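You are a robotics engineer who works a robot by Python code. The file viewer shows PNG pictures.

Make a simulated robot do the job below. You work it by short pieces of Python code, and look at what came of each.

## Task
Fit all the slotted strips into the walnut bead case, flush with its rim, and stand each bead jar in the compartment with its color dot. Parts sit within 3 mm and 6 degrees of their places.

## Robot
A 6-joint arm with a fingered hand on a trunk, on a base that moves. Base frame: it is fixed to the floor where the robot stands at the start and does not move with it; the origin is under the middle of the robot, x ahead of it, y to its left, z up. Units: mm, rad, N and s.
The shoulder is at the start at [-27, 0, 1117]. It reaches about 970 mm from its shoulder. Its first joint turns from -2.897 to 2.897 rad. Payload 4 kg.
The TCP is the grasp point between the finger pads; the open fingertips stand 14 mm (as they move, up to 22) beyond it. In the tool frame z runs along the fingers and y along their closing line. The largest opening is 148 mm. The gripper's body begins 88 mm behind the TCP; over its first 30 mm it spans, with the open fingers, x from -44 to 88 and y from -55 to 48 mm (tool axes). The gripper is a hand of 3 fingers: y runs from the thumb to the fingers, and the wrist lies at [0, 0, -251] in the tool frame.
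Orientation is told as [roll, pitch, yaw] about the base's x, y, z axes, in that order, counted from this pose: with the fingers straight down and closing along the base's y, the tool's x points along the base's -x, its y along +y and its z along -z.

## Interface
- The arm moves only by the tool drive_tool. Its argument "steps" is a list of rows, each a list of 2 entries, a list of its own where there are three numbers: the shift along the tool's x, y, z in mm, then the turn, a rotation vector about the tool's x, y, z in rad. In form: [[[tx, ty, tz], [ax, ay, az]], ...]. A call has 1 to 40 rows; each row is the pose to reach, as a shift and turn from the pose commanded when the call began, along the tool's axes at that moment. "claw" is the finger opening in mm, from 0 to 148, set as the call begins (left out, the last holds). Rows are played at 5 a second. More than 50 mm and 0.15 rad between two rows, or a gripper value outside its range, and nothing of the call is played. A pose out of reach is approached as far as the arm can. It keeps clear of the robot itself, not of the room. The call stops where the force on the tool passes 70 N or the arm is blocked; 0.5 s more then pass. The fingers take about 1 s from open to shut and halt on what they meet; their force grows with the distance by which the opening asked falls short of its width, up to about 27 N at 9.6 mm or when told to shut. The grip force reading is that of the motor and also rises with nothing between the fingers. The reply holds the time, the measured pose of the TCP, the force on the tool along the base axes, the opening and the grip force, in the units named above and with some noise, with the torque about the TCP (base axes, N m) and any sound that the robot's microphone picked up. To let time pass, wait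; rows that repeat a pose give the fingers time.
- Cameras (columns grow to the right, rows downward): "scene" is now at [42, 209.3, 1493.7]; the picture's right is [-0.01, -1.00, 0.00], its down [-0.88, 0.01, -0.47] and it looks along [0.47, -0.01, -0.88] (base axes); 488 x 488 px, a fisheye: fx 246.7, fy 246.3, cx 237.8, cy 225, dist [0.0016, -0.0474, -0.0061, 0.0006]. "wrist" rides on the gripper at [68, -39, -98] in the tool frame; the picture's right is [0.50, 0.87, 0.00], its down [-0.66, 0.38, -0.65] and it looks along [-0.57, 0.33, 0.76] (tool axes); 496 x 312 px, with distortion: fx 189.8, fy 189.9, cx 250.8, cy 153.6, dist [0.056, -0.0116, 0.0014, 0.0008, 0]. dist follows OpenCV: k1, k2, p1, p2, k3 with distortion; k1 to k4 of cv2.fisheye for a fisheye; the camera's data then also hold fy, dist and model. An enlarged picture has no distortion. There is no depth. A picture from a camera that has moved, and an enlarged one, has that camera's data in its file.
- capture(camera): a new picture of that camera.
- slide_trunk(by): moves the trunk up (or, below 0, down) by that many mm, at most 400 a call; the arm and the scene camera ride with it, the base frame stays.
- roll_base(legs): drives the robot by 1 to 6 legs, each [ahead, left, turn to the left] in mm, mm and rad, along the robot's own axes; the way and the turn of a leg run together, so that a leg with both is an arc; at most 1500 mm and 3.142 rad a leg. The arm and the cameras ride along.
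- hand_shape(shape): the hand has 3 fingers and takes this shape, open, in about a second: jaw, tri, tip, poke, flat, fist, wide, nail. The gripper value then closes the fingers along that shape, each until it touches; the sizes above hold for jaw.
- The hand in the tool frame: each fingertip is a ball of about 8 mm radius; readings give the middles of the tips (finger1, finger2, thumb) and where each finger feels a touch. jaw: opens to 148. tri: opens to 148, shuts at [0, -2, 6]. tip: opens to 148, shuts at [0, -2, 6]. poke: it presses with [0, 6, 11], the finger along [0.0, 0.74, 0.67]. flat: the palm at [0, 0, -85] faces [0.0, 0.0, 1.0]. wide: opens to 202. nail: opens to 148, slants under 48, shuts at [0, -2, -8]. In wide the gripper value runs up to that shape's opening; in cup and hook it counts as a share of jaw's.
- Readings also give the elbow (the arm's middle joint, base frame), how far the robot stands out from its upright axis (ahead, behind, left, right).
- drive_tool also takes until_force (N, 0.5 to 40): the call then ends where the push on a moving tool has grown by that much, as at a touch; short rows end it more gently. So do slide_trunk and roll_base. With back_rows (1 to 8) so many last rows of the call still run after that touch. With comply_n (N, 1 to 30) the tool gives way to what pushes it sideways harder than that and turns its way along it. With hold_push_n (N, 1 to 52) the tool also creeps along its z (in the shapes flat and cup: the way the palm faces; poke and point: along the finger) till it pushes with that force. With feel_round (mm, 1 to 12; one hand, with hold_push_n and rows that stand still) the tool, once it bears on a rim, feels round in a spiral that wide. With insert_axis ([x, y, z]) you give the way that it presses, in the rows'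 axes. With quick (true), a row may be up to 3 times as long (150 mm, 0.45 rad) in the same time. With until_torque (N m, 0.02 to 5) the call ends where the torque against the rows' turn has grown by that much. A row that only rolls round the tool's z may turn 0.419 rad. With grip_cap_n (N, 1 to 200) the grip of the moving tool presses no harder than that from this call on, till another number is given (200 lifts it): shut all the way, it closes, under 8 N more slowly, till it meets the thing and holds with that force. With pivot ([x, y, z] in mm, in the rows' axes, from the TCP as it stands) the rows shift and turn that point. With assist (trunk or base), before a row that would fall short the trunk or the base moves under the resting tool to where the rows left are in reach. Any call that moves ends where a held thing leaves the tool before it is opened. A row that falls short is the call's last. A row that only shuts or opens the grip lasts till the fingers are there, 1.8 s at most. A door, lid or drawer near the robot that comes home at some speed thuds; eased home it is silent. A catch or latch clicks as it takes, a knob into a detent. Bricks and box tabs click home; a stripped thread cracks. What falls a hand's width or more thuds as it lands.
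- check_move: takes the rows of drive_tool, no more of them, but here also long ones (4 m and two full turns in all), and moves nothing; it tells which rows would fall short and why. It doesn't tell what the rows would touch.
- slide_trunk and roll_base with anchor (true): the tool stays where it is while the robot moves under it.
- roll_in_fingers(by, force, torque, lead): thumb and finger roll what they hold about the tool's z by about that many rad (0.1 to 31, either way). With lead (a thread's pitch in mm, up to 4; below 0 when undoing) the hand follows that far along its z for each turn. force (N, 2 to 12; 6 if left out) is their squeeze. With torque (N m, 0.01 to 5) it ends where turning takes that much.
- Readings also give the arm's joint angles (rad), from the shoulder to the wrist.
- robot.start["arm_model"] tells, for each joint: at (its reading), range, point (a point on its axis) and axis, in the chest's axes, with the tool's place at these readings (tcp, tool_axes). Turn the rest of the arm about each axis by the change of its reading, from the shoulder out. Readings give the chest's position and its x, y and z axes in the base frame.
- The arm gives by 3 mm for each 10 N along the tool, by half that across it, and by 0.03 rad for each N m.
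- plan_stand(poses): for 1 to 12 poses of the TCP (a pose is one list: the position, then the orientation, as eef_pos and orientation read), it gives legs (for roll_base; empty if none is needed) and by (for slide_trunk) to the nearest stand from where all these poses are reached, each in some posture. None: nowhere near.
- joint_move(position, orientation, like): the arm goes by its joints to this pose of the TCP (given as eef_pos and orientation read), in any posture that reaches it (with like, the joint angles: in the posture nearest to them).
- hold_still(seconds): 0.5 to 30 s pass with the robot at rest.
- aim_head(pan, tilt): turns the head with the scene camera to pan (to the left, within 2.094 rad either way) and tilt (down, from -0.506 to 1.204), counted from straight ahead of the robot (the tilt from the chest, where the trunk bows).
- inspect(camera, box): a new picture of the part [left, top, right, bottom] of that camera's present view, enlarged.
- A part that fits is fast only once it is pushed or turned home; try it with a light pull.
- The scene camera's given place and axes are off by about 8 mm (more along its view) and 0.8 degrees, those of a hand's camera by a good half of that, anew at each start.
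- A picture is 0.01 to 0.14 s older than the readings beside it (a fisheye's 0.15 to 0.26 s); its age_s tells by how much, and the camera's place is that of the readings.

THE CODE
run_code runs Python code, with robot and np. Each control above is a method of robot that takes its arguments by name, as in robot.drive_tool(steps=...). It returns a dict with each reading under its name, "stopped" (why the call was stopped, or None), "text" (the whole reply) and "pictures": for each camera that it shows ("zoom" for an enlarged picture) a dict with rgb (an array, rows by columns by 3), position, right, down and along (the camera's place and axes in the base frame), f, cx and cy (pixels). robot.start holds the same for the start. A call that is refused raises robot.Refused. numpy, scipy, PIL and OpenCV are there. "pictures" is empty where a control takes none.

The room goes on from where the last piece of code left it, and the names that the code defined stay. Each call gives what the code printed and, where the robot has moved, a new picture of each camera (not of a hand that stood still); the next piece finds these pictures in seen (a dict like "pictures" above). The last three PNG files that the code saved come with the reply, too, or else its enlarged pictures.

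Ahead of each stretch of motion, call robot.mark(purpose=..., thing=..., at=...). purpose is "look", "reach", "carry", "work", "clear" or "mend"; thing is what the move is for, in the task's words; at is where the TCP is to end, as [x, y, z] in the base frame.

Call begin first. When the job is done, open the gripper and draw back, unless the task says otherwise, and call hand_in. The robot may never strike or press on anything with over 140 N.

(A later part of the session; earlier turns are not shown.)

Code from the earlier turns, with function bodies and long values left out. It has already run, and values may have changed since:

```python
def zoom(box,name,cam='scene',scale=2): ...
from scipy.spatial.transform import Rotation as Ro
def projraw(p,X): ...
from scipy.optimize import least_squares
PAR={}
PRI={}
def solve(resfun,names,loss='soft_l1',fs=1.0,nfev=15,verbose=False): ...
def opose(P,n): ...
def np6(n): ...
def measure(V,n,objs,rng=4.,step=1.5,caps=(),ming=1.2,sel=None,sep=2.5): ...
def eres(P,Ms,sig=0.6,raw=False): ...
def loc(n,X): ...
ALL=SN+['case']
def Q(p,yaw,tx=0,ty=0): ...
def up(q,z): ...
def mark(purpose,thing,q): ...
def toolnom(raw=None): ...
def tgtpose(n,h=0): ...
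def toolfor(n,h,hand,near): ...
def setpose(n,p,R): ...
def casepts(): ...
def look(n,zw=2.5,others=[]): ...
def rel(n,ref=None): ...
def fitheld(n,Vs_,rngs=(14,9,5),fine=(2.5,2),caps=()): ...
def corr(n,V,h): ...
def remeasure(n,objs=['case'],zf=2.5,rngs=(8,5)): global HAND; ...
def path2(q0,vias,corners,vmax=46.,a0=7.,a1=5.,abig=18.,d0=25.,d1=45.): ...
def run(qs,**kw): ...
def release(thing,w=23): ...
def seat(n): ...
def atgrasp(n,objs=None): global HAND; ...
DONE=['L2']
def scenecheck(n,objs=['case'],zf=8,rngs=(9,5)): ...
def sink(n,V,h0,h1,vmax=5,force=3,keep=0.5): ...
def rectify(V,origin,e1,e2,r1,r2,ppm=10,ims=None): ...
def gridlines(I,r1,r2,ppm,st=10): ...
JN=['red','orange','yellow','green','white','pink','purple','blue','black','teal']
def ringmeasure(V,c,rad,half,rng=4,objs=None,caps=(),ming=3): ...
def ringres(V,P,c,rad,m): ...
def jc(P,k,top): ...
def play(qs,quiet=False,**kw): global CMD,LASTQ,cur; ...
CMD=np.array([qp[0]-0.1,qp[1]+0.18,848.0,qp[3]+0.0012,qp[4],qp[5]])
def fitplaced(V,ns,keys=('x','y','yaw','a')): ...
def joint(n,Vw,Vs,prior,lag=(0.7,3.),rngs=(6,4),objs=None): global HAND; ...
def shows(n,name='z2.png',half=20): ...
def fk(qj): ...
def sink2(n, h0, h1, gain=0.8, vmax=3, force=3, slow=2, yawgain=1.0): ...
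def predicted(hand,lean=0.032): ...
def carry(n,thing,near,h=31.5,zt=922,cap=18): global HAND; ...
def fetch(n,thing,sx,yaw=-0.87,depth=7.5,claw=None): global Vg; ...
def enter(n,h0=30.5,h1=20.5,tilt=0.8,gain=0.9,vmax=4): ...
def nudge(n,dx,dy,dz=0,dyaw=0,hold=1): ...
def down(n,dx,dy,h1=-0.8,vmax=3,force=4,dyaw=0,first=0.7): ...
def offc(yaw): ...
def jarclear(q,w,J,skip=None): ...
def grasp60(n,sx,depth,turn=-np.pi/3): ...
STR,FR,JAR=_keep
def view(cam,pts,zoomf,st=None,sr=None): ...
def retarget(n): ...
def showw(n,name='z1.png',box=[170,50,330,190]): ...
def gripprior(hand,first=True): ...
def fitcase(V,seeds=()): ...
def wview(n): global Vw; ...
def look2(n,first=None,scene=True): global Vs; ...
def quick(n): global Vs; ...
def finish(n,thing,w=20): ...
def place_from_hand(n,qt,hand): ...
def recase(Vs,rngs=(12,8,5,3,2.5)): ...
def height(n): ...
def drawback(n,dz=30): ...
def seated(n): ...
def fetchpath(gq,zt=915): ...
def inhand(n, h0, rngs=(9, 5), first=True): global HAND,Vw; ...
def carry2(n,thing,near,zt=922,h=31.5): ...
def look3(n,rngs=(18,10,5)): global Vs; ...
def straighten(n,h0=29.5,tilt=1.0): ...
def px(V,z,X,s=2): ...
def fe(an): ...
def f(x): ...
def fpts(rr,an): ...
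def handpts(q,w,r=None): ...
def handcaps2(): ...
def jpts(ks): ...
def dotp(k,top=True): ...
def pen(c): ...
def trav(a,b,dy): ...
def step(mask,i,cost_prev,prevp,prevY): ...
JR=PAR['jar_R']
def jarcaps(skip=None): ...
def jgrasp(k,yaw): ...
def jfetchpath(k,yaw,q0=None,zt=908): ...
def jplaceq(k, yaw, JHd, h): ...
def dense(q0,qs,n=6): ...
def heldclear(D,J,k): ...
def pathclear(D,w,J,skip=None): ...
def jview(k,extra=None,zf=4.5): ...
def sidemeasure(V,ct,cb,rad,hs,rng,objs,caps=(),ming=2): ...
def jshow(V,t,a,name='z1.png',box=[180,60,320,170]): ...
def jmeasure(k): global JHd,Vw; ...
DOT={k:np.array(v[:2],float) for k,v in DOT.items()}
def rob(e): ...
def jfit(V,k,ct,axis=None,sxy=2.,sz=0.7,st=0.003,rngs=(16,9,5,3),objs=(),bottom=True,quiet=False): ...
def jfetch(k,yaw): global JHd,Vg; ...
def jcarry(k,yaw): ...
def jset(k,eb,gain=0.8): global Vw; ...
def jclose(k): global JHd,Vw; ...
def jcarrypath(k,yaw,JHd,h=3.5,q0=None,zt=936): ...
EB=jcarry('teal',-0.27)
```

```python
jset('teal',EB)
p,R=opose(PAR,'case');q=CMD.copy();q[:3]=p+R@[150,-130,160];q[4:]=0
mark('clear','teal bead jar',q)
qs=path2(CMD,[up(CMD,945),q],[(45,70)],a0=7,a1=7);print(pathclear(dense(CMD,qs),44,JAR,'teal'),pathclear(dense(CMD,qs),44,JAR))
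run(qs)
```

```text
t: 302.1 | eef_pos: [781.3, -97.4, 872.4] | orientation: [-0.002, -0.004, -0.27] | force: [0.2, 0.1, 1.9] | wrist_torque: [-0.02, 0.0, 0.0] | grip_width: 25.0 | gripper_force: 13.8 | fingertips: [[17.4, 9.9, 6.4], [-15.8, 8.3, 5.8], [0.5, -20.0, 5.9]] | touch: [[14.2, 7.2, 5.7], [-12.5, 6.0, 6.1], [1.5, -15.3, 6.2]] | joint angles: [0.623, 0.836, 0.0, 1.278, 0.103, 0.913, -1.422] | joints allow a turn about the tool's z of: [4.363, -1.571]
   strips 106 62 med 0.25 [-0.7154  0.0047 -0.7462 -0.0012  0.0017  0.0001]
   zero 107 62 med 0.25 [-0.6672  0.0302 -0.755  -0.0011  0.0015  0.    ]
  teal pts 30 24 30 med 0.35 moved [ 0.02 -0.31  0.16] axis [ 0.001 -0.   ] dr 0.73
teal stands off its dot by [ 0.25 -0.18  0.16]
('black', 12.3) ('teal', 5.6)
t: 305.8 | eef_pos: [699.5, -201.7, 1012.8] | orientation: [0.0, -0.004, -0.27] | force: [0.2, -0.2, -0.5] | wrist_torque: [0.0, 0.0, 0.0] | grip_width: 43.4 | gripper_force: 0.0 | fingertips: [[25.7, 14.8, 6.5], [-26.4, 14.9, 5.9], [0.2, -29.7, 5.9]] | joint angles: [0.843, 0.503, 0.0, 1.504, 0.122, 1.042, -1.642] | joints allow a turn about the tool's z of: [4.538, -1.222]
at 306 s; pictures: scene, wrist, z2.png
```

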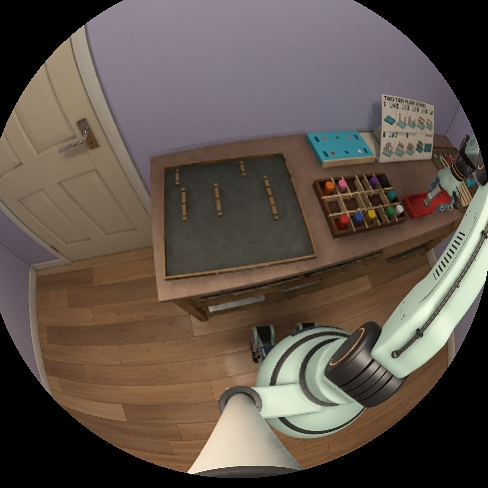

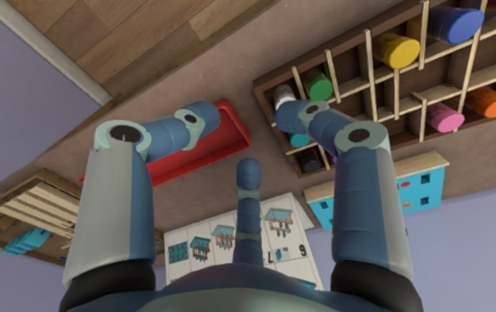

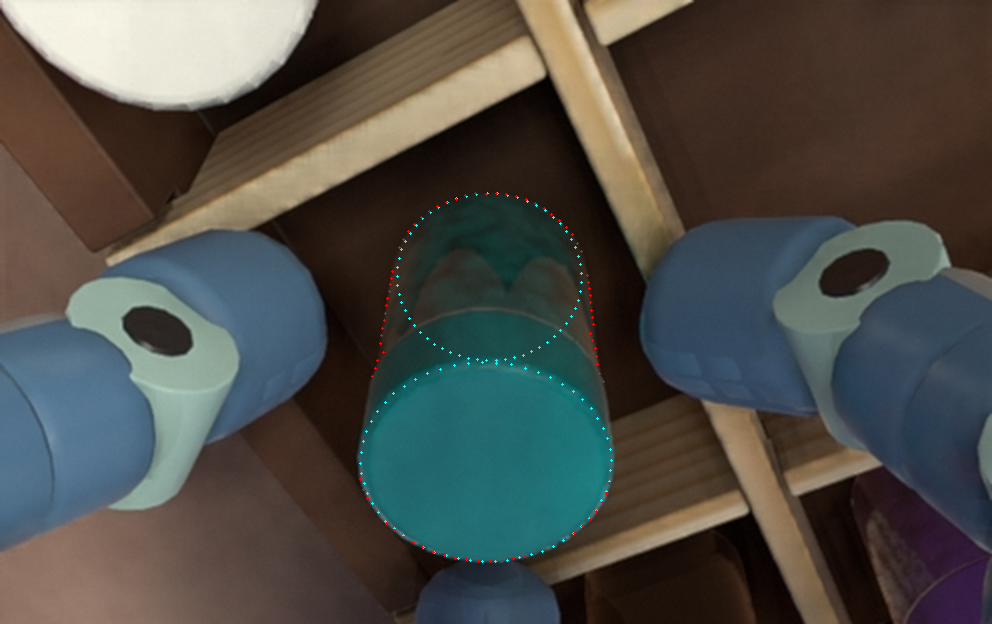

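```python
Vs=view('scene',np.vstack([casepts(),jpts(JN)]),7.5);recase(Vs)
Vw=view('wrist',casepts(),3.0);Vw['caps']=Vw['caps2'];fitcase(Vw)
print('jars (scene camera):')
for k in JN:
    c=dotp(k)
    for rng in (8,4,3):
        m=ringmeasure(Vs,c,JR,'far',rng,objs=[],ming=1.5)
        r=least_squares(lambda x:ringres(Vs,PAR,np.array([*x,c[2]]),JR,m),c[:2],loss='cauchy');c[:2]=r.x
    print(' ',k,np.round(loc('case',c)[:2]-DOT[k],2),len(m),round(float(np.median(abs(r.fun))),2))
print('strips:')
for n in DONE:
    pt_,Rt=tgtpose(n)
    for k_ in 'xy': PRI[n+'_'+k_]=(pt_['xy'.index(k_)],0.7)
    PRI[n+'_z']=(pt_[2],3.);PRI[n+'_a']=(0,0.02);PRI[n+'_b']=(0,0.03);PRI[n+'_yaw']=(PAR[n+'_yaw'],0.01)
    for rng in (7,4,2.5):
        M=[m for m in (measure(v,n,ALL,rng,caps=jarcaps()) for v in (Vs,Vw)) if m]
        solve(lambda P:eres(P,M,max(1,rng/3)),np6(n),loss='cauchy',nfev=8)
    for k_ in np6(n): PRI.pop(k_,None)
    p,R=opose(PAR,n);L=PAR[STR[n]['g']+'_L']/2
    print(' ',n,sum(len(m['t']) for m in M),'off',np.round(Rt.T@(p-pt_),2),'ends vs rim',[round(float(loc('case',p+R@[x,0,0])[2]),2) for x in (-L,L)],'turn deg',np.round(np.degrees(Ro.from_matrix(Rt.T@R).as_rotvec()),1))
u=projraw(Vs['raw'],casepts());lo,hi=u.min(0),u.max(0);c=(lo+hi)/2;h=max(hi-lo)/2+6
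zoom([int(c[0]-h),int(c[1]-h),int(c[0]+h),int(c[1]+h)],'z1.png')
zoom([140,60,488,408],'z2.png')
zoom([245,0,496,158],'z3.png',cam='wrist')
```

```text
case moved [-0.04 -0.03  0.  ] 0.0 med 0.24005981484662484
   strips 380 237 med 0.23 [ 0.4693  0.476   0.6092  0.0001 -0.0021  0.0001]
   zero 379 237 med 0.23 [ 0.4495  0.4892  0.617   0.0001 -0.002   0.    ]
jars (scene camera):
  red [-0.37  0.6 ] 26 0.19
  orange [0.39 0.16] 28 0.25
  yellow [0.32 0.59] 27 0.32
  green [ 0.14 -0.15] 30 0.21
  white [-0.21  0.75] 30 0.07
  pink [-0.31  0.59] 29 0.16
  purple [-0.14  0.56] 30 0.09
  blue [0.48 0.5 ] 29 0.6
  black [0.39 1.06] 27 1.05
  teal [0.21 0.32] 30 0.15
strips:
  L2 330 off [-0.22  0.44 -0.15] ends vs rim [0.27, -0.57] turn deg [0.  0.2 0.1]
  L1 352 off [ 0.01  0.37 -0.34] ends vs rim [0.2, -0.88] turn deg [0.2 0.2 0.1]
  C2 203 off [-0.08 -0.03 -0.04] ends vs rim [0.12, -0.2] turn deg [-0.3  0.1 -0.1]
  C1 127 off [-0.33  0.    0.2 ] ends vs rim [0.19, 0.21] turn deg [-0.5 -0.   0. ]
  C3 175 off [-0.03 -0.21  0.09] ends vs rim [0.13, 0.05] turn deg [-0.4  0.  -0. ]
  S4 103 off [-0.04  0.43  0.06] ends vs rim [0.15, -0.02] turn deg [-0.4  0.1  0.1]
  S5 82 off [-0.16 -0.19 -0.31] ends vs rim [-0.62, -0.01] turn deg [ 0.4 -0.4  0.1]
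  S3 124 off [ 0.09 -0.29  0.1 ] ends vs rim [0.08, 0.12] turn deg [ 0.3 -0.  -0.2]
  S2 137 off [-0.21  0.09  0.09] ends vs rim [0.01, 0.17] turn deg [ 0.9 -0.1  0.1]
  S1 75 off [0.22 0.42 0.09] ends vs rim [0.07, 0.12] turn deg [-0.3 -0.   0.2]
at 306 s; pictures: z1.png, z2.png, z3.png
```

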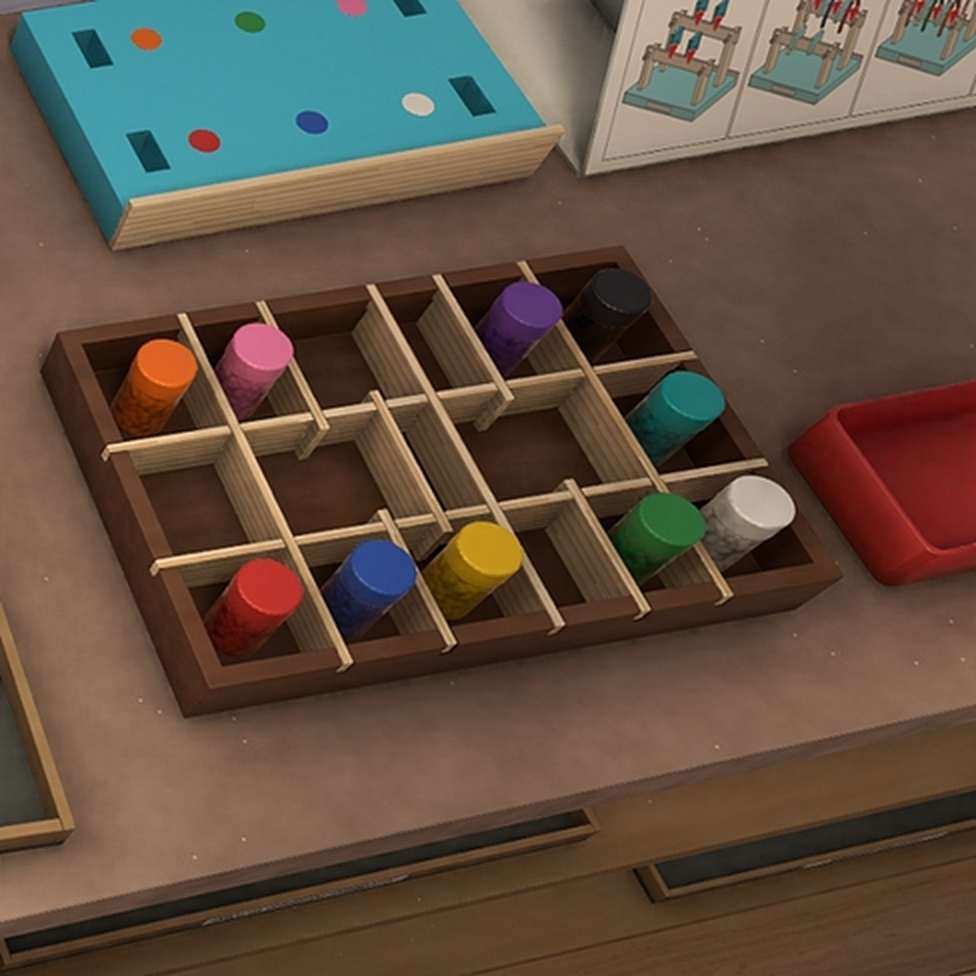

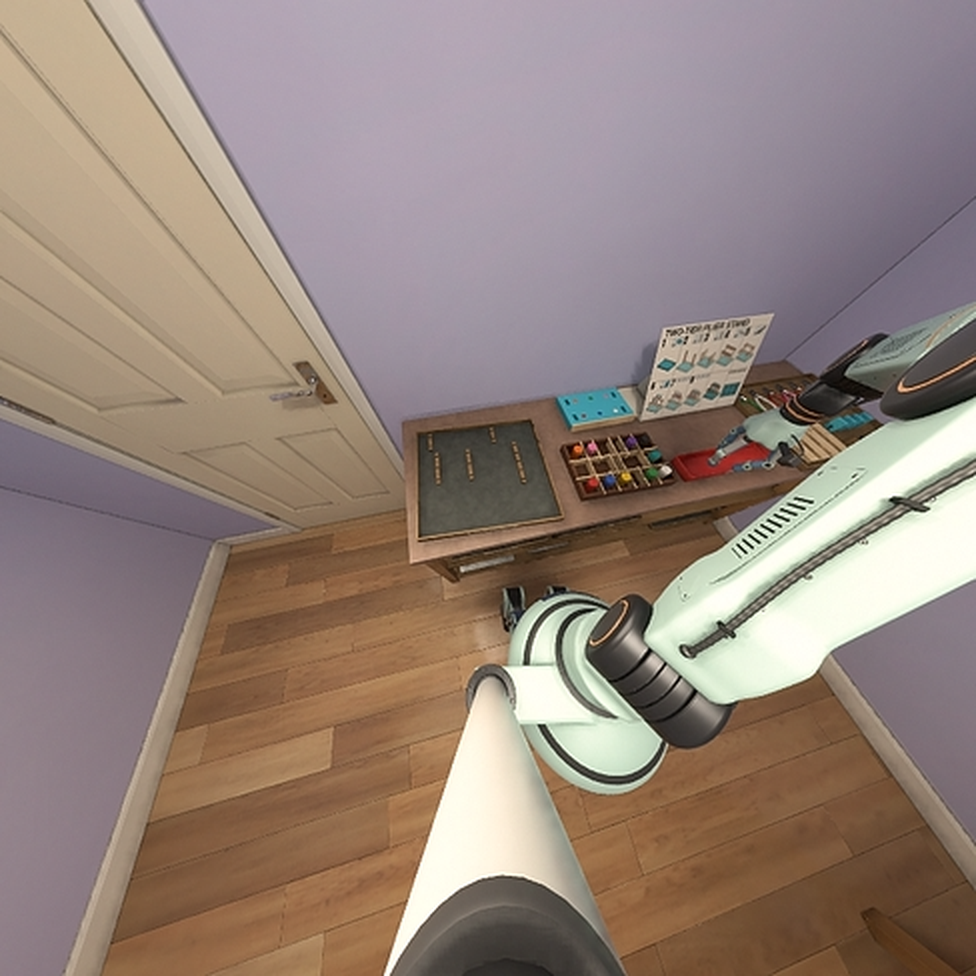

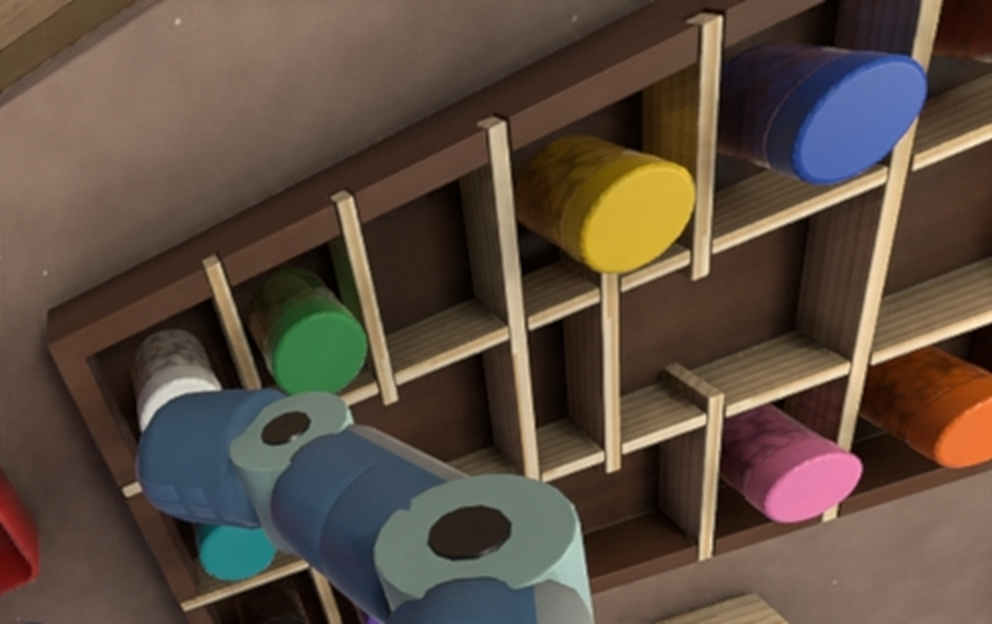

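Request:
hand_in()

```text
Handed in.
```

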